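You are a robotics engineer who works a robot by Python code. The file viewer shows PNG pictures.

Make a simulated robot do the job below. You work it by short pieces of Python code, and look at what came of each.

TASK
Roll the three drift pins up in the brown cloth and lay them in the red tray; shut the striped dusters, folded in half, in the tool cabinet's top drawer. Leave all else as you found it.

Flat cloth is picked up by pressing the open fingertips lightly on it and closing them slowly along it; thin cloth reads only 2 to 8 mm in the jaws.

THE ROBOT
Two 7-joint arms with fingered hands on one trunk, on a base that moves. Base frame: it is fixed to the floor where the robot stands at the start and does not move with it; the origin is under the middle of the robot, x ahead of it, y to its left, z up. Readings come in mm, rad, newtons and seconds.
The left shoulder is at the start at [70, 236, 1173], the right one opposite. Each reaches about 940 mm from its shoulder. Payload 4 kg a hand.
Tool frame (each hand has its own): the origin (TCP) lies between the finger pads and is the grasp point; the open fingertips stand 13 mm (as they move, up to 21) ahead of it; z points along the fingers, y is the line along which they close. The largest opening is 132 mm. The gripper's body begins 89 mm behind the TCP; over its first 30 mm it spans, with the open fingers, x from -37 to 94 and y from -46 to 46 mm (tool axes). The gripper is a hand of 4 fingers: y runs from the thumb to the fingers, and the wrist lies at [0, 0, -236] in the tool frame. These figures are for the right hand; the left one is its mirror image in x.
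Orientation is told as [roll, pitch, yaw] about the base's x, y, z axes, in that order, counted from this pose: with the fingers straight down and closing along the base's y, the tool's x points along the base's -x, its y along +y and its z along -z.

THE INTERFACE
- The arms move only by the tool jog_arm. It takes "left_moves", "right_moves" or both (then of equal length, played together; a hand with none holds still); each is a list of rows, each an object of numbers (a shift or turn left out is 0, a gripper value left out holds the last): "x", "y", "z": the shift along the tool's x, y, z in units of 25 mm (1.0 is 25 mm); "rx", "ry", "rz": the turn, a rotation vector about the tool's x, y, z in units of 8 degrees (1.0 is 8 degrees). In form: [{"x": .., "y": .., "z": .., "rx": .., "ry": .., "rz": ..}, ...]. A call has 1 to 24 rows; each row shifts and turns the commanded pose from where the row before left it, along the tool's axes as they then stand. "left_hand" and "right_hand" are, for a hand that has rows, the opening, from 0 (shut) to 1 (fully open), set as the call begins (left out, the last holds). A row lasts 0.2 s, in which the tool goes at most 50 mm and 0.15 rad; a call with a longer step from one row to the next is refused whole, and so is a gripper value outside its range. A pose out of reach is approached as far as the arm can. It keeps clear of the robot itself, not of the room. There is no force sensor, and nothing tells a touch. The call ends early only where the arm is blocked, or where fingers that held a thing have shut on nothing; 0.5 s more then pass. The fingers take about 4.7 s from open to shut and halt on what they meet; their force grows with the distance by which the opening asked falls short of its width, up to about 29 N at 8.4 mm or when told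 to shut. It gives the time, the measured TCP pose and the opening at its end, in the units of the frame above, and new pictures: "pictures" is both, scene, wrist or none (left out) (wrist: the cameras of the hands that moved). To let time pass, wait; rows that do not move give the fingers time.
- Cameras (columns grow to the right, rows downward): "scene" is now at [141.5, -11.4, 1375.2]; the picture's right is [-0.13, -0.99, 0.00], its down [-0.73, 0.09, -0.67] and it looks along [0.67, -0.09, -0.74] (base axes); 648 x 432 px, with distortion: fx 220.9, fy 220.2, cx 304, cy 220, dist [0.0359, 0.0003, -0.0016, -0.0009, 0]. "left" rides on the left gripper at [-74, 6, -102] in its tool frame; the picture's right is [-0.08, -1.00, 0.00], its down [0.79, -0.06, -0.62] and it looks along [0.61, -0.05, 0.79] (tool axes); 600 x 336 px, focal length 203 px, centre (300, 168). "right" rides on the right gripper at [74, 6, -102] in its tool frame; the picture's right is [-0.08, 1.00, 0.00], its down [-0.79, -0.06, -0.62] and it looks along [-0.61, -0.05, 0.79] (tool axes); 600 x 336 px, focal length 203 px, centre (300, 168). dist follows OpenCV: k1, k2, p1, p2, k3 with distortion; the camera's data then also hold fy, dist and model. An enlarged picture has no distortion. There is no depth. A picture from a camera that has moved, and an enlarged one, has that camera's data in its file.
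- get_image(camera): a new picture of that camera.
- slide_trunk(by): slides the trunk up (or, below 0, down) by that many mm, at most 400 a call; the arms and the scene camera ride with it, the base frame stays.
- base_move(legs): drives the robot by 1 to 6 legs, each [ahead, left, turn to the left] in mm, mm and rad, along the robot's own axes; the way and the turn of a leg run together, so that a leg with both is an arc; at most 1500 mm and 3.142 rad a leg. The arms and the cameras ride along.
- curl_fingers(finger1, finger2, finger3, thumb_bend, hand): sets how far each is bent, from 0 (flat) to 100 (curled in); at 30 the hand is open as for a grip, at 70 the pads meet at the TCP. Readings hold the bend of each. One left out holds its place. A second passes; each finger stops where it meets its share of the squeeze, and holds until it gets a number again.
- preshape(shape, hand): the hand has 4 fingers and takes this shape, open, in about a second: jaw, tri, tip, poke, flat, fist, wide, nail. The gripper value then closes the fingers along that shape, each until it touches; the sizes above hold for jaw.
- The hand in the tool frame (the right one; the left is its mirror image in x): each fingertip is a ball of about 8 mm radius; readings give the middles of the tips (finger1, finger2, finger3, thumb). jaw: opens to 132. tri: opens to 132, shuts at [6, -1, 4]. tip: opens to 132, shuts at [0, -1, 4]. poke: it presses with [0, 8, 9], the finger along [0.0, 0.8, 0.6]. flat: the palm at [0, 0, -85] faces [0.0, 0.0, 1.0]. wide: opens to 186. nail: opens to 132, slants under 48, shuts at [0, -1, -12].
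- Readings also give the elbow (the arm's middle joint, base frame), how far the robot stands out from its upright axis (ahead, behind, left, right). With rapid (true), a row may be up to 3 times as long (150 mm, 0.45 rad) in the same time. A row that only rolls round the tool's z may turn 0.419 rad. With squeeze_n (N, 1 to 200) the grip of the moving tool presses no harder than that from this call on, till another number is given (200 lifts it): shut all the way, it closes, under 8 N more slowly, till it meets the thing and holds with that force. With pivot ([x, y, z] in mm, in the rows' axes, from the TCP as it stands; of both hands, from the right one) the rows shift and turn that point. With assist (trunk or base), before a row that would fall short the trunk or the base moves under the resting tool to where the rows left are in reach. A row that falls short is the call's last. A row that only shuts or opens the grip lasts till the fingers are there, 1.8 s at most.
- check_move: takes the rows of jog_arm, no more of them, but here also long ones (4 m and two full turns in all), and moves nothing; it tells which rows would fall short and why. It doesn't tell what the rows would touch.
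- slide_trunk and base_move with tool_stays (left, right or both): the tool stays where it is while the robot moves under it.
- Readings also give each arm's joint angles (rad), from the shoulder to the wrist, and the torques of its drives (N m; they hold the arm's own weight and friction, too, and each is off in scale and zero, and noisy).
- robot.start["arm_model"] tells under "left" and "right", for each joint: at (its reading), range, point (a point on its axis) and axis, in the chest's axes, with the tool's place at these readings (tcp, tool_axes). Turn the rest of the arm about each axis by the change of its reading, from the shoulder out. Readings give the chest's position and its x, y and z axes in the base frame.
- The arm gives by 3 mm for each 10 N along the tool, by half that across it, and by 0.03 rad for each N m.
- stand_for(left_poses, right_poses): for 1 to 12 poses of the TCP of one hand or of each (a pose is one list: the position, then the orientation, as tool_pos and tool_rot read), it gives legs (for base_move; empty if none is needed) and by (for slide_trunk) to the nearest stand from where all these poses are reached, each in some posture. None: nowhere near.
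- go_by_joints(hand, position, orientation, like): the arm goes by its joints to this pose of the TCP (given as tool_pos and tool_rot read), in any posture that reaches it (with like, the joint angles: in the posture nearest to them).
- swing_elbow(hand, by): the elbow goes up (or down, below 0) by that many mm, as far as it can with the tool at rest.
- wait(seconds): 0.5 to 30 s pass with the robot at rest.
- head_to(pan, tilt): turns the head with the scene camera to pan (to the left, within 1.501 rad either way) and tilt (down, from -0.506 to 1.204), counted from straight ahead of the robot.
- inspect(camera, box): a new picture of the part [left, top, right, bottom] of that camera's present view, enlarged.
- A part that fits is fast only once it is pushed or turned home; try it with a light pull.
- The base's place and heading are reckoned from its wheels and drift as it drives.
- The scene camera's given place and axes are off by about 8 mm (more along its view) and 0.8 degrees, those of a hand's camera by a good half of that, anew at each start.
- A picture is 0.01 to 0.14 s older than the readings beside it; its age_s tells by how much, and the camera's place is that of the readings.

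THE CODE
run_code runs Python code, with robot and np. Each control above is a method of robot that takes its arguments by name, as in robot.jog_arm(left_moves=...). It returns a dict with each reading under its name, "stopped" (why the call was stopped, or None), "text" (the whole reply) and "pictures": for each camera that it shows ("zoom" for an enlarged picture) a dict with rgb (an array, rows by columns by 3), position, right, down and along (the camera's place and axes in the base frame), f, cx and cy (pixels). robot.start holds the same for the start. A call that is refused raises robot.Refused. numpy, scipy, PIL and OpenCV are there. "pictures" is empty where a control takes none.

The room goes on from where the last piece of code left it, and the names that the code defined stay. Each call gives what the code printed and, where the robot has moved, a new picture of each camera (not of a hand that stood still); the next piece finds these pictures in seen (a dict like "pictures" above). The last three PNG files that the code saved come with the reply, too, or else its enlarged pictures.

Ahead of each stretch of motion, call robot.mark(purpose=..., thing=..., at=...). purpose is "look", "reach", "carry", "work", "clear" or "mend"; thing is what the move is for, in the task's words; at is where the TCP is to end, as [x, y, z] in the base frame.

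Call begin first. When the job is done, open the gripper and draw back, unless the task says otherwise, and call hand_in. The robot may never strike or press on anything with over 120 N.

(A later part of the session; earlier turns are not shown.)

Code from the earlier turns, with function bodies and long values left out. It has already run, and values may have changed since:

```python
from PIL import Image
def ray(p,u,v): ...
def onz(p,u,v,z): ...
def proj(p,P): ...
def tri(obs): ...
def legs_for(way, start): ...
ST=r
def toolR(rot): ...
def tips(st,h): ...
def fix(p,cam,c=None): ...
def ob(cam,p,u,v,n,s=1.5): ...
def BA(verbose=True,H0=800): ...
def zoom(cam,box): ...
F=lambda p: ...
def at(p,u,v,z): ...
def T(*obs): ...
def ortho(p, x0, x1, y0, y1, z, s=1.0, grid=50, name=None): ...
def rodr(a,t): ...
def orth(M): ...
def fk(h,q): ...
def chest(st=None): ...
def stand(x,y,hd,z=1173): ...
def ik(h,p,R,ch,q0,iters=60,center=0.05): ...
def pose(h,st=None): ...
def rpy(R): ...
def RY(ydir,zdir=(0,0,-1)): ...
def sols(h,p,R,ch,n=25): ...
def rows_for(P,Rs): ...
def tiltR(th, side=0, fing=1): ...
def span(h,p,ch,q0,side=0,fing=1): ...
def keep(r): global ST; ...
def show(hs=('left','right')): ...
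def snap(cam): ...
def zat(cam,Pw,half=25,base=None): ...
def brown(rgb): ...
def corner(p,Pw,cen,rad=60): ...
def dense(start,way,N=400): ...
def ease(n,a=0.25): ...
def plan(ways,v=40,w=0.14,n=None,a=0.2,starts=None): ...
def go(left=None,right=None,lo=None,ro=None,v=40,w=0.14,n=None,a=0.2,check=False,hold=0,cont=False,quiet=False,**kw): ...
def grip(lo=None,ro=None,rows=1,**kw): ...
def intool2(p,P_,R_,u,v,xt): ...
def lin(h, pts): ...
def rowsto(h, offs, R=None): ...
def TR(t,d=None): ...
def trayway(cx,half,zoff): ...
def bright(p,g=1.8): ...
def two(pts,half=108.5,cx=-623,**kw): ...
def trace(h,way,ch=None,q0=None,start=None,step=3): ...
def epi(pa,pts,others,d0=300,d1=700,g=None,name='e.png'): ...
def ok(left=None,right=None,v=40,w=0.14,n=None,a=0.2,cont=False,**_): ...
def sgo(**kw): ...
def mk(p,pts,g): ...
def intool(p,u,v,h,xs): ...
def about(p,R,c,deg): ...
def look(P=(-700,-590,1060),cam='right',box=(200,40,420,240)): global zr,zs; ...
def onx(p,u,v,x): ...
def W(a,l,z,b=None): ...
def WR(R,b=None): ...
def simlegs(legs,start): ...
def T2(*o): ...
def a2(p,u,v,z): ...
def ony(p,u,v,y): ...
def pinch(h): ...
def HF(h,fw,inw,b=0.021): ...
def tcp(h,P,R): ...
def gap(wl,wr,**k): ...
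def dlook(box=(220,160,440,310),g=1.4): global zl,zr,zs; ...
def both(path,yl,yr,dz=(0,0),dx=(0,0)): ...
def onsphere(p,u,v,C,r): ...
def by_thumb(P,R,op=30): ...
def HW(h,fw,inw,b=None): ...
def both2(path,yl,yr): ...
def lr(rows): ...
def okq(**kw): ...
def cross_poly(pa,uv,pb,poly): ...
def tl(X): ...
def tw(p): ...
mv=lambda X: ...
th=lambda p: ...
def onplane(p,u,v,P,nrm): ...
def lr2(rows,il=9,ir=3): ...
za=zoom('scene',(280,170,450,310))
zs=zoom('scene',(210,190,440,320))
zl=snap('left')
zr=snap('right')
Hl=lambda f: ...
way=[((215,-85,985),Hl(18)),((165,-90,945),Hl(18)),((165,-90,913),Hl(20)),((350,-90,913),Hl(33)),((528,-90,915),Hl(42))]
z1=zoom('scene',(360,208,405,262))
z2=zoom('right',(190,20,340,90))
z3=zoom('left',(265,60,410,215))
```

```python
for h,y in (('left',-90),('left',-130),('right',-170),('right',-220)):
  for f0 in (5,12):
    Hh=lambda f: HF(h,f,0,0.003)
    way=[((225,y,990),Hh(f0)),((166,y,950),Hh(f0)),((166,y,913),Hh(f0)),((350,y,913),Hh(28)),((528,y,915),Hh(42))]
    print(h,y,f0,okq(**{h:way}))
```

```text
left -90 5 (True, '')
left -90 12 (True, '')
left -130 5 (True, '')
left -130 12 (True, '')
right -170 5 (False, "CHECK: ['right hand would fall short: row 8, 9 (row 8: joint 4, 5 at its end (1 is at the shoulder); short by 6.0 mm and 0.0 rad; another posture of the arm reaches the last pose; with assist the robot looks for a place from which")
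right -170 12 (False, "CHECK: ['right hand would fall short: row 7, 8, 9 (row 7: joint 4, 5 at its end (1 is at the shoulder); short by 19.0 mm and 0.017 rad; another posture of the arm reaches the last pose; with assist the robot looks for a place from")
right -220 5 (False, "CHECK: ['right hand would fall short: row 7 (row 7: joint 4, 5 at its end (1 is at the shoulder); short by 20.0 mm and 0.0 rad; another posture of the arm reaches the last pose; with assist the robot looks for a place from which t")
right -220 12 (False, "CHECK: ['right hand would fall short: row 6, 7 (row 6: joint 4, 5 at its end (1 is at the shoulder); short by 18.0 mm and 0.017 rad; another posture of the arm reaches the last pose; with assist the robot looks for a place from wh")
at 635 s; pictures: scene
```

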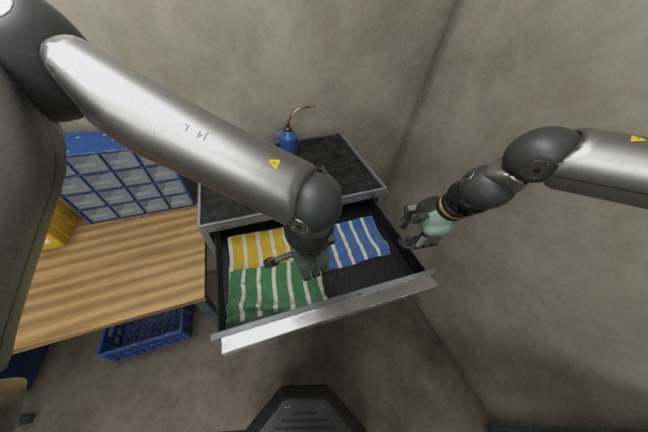

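```python
y=-100
robot.mark(purpose='reach',thing="tool cabinet's top drawer",at=[168,y,916])
sgo(left=[((235,-92,1000),Hl(13)),((168,y,955),Hl(12)),((168,y,916),Hl(12))],lo=0,v=30,cont=True)
robot.mark(purpose='work',thing="tool cabinet's top drawer",at=[529,y,916])
sgo(left=[((200,y,916),Hl(15)),((350,y,916),Hl(29)),((508,y,916),Hl(42))],v=24,a=0.3,cont=True)
zs=zoom('scene',(190,150,420,290));Image.fromarray(bright(zs,1.3)).resize((1296,872)).save('a.png')
zl=snap('left');zr=snap('right');Image.fromarray(np.vstack([bright(zl,1.5),bright(zr,1.3)])).resize((1200,1344)).save('b.png');print(ST['left_fingertips'])
```

```text
left 9 rows -> [169.7 -99.7 915. ] err [ 1.7  0.3 -1. ] 0.005 open 0.0 q [ 1.86 -0.38 -1.98  2.04 -1.18 -0.08  1.07]
left 18 rows -> [507.8 -99.6 915.7] err [-0.2  0.4 -0.3] 0.004 open 0.0 q [ 1.73 -0.13 -2.22  1.54 -1.19 -0.5   0.42]
[[-23.3, -1.3, 3.5], [0.4, 9.7, 7.1], [22.4, 0.3, 3.1], [0.5, -2.0, 0.0]]
at 642 s; pictures: scene, left, a.png, b.png
```

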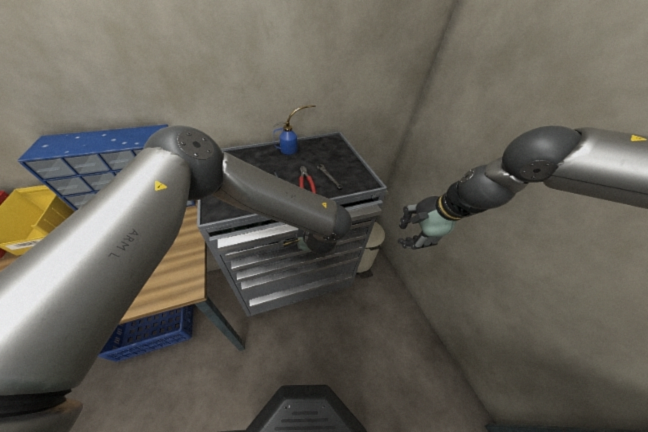

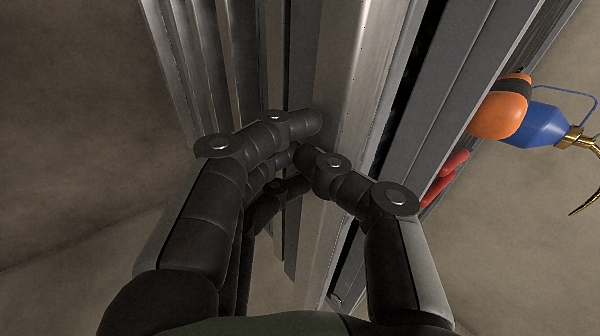

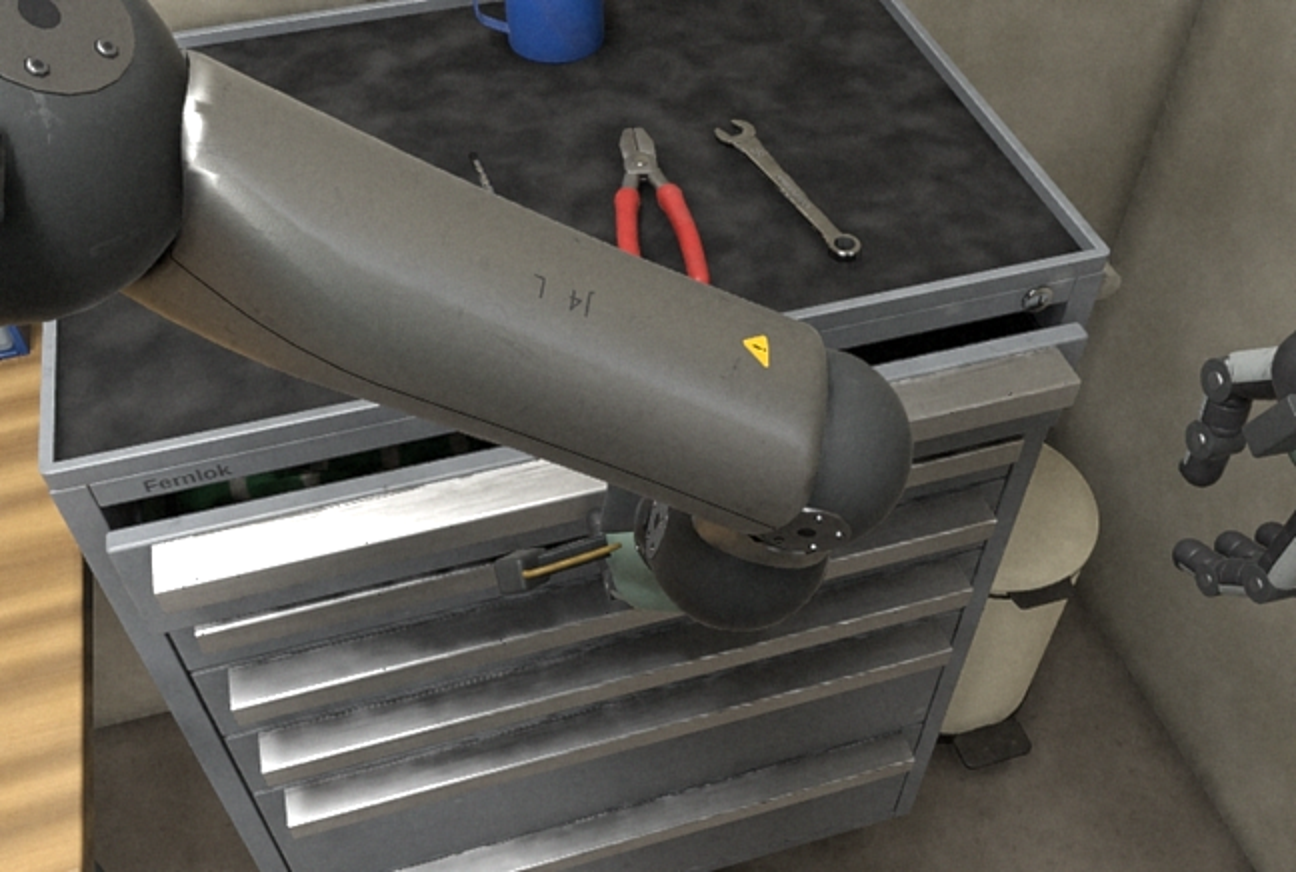

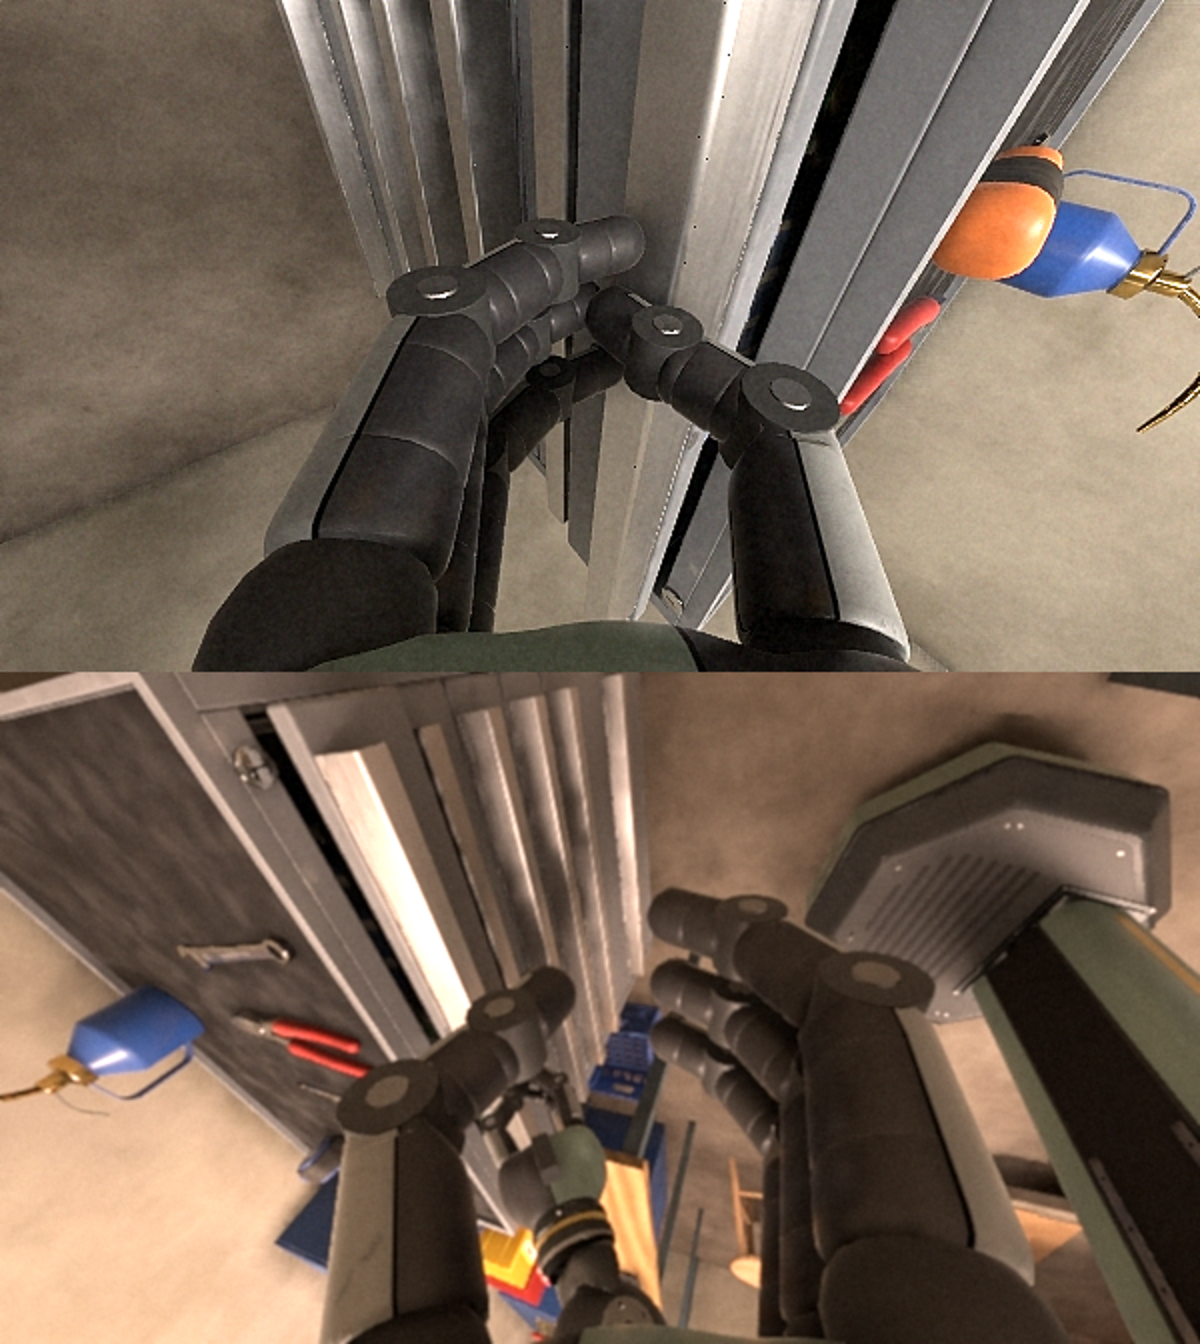

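```python
print('top handle R',T2((zs,1080,383),(zr,360,748-672)),'L',a2(zs,155,596,929))
print('handle3 R',T2((zs,997,519),(zr,492,707-672)),'handle2 R',T2((zs,1023,443),(zr,440,722-672)))
print('panel R outer top',T2((zs,1087,337),(zr,283,706-672)),'cab top corner',T2((zs,1108,254),(zr,135,682-672)))
```

```text
top handle R (array([ 516.877, -403.012,  925.89 ]), array([0.6, 0.6])) L [508.7 176.2 929. ]
handle3 R (array([ 547.753, -403.203,  739.937]), array([3.3, 3.3])) handle2 R (array([ 545.32 , -403.132,  826.135]), array([7., 7.]))
panel R outer top (array([ 549.695, -424.534,  931.933]), array([0.1, 0.1])) cab top corner (array([ 575.211, -440.128,  977.627]), array([0.9, 0.9]))
at 642 s; pictures: none, as the robot has not moved
```

```python
robot.mark(purpose='work',thing="tool cabinet's top drawer",at=[541,y,916])
sgo(left=[((541,y,916),Hl(43))],v=7,cont=True)
print(ST['left_fingertips'])
zs=zoom('scene',(350,175,410,235));zr=zoom('right',(90,0,290,110))
Image.fromarray(bright(zs,1.3)).resize((1296,872)).save('a.png');Image.fromarray(bright(zr,1.3)).resize((1200,672)).save('b.png')
```

```text
left 6 rows -> [540.7 -99.9 916. ] err [-0.3  0.1  0. ] 0.006 open 0.0 q [ 1.68 -0.09 -2.19  1.44 -1.16 -0.54  0.29]
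[[-23.3, -1.3, 3.5], [0.4, 9.7, 7.1], [22.8, -0.9, 3.0], [0.5, -2.0, 0.0]]
at 644 s; pictures: scene, left, a.png, b.png
```

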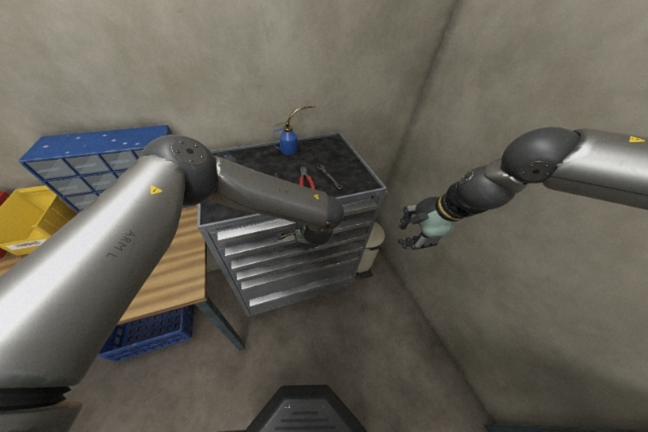

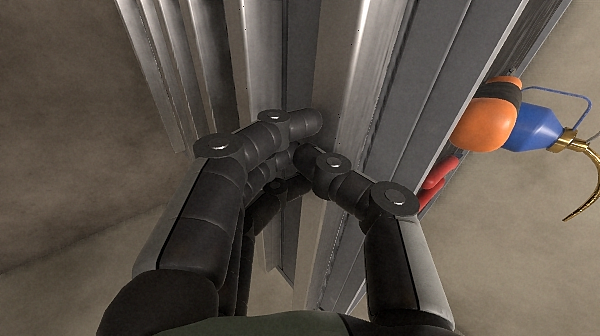

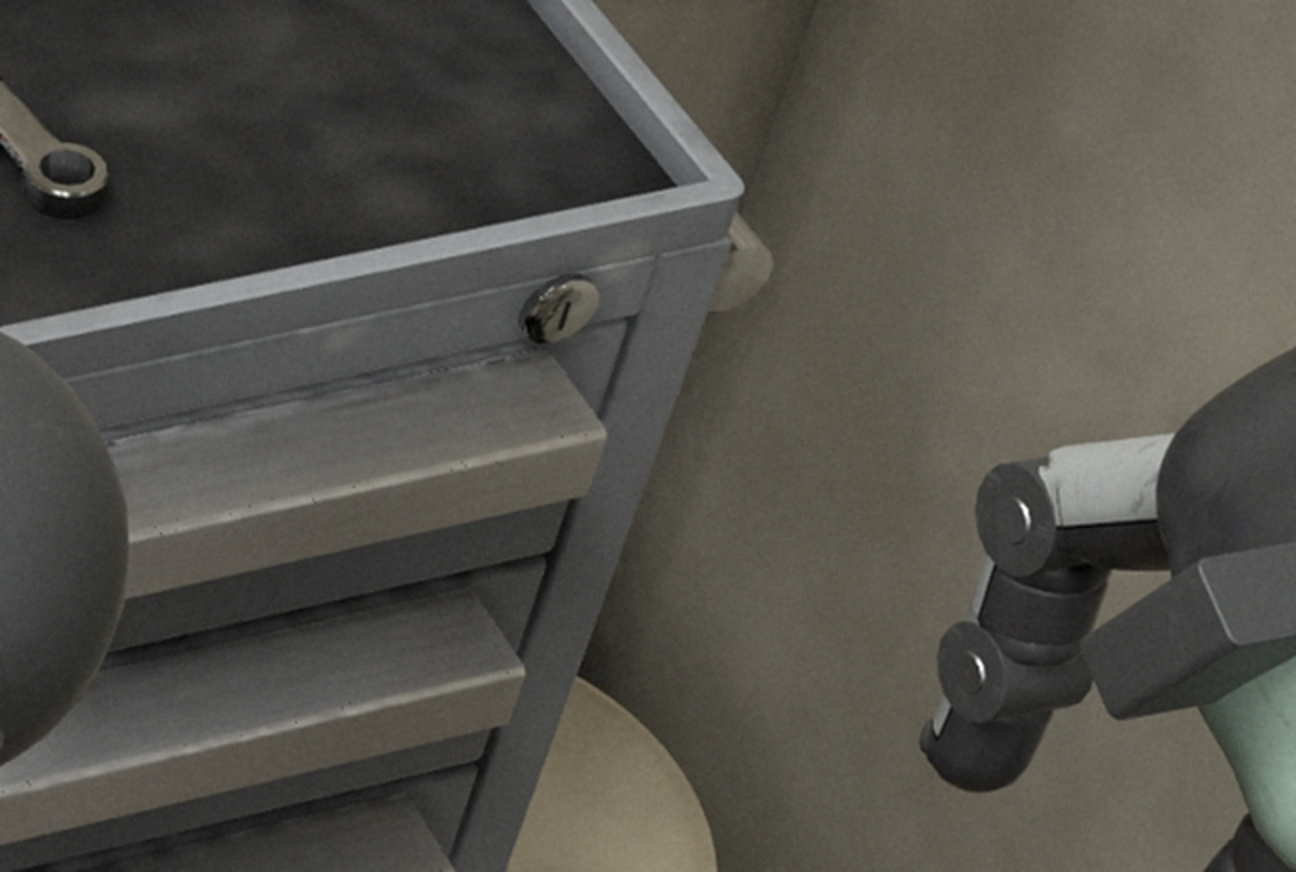

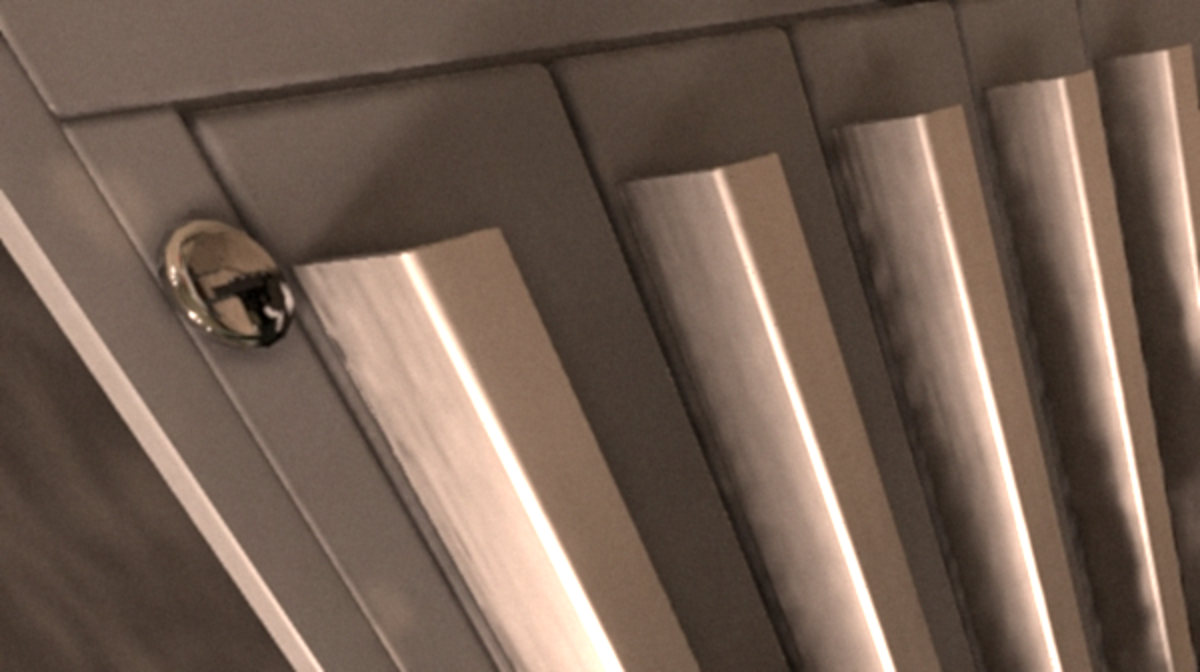

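```python
print('top',T2((zs,605,431),(zr,408,252)),'second',T2((zs,524,671),(zr,718,168)))
robot.mark(purpose='clear',thing="tool cabinet's top drawer",at=W(430,190,1050).round().tolist())
sgo(left=[((480,-90,935),Hl(38))],v=25,cont=True)
sgo(left=[(W(430,170,1050),HW('left',20,10))],right=[(W(430,-230,1050),HW('right',20,10))],lo=132,ro=132,v=25,cont=True)
keep(robot.wait(seconds=2.0))
zs=zoom('scene',(180,100,420,330));Image.fromarray(bright(zs,1.3)).resize((1296,872)).save('a.png');show()
```

```text
top (array([ 548.737, -401.471,  928.703]), array([0.7, 0.7])) second (array([ 548.932, -401.687,  835.211]), array([0.1, 0.1]))
left 3 rows -> [482.3 -89.  935.1] err [2.3 1.  0.1] 0.006 open 0.0 q [ 1.73 -0.05 -2.1   1.64 -1.29 -0.5   0.43]
left 12 rows -> [ 371.5  116.4 1049.7] err [ 1.5  0.5 -0.3] 0.005 open 130.8 q [ 2.09  0.92 -1.98  2.5  -1.16 -0.16  0.  ]
right 12 rows -> [ 269.2 -270.2 1049.9] err [ 1.6  0.6 -0.1] 0.002 open 131.9 q [ 2.04  1.16 -1.92  2.49 -1.23 -0.12 -0.22]
left [ 371.3  116.8 1049.7] z [ 0.29 -0.24 -0.93] y [-0.92  0.18 -0.34] open 130.8 q [ 2.09  0.92 -1.98  2.5  -1.16 -0.16  0.01]
right [ 268.5 -269.2 1050.3] z [ 0.37  0.07 -0.93] y [-0.89  0.3  -0.33] open 131.9 q [ 2.04  1.16 -1.92  2.5  -1.23 -0.12 -0.22]
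t 649.7 base [-89.3, 61.7, -0.259] chest [-84.6, 59.9, 1299.1]
at 650 s; pictures: scene, right, left, a.png
```

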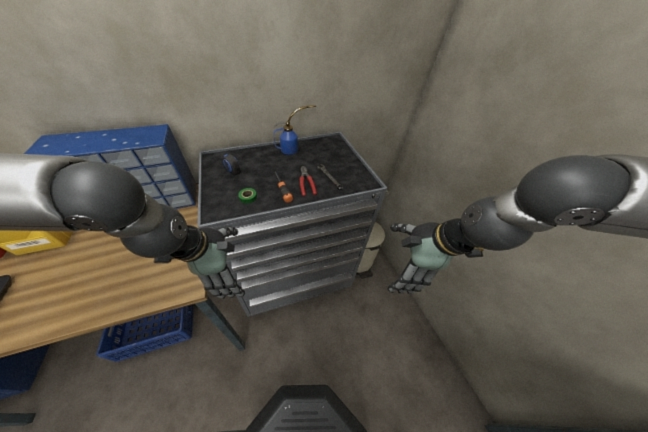

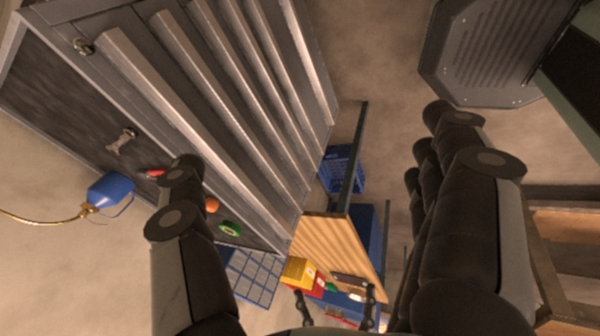

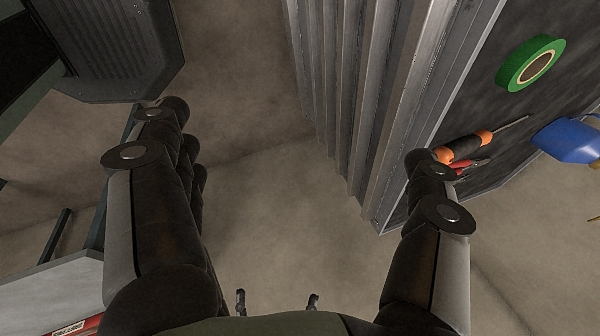

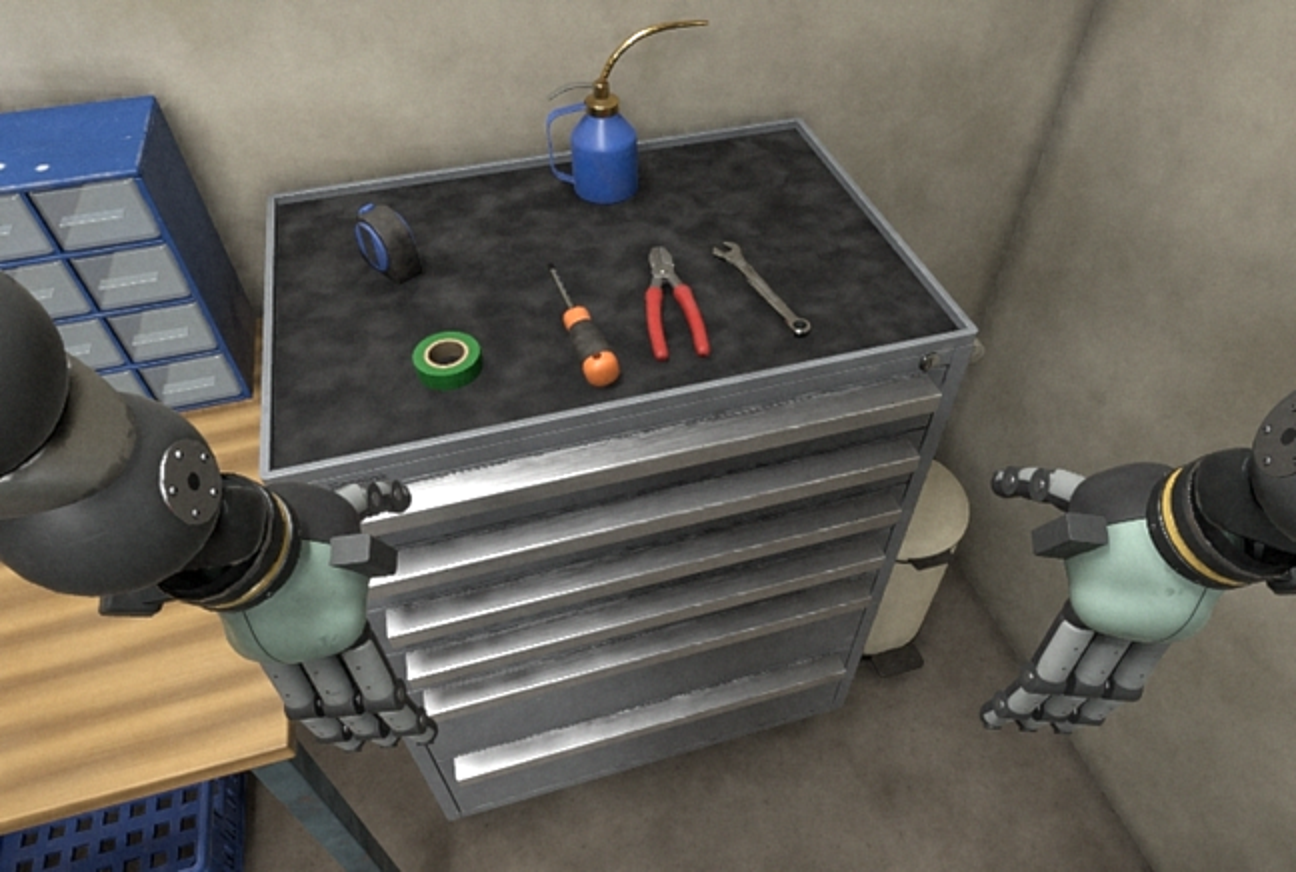

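Request:
hand_in()

```text
Handed in.
```

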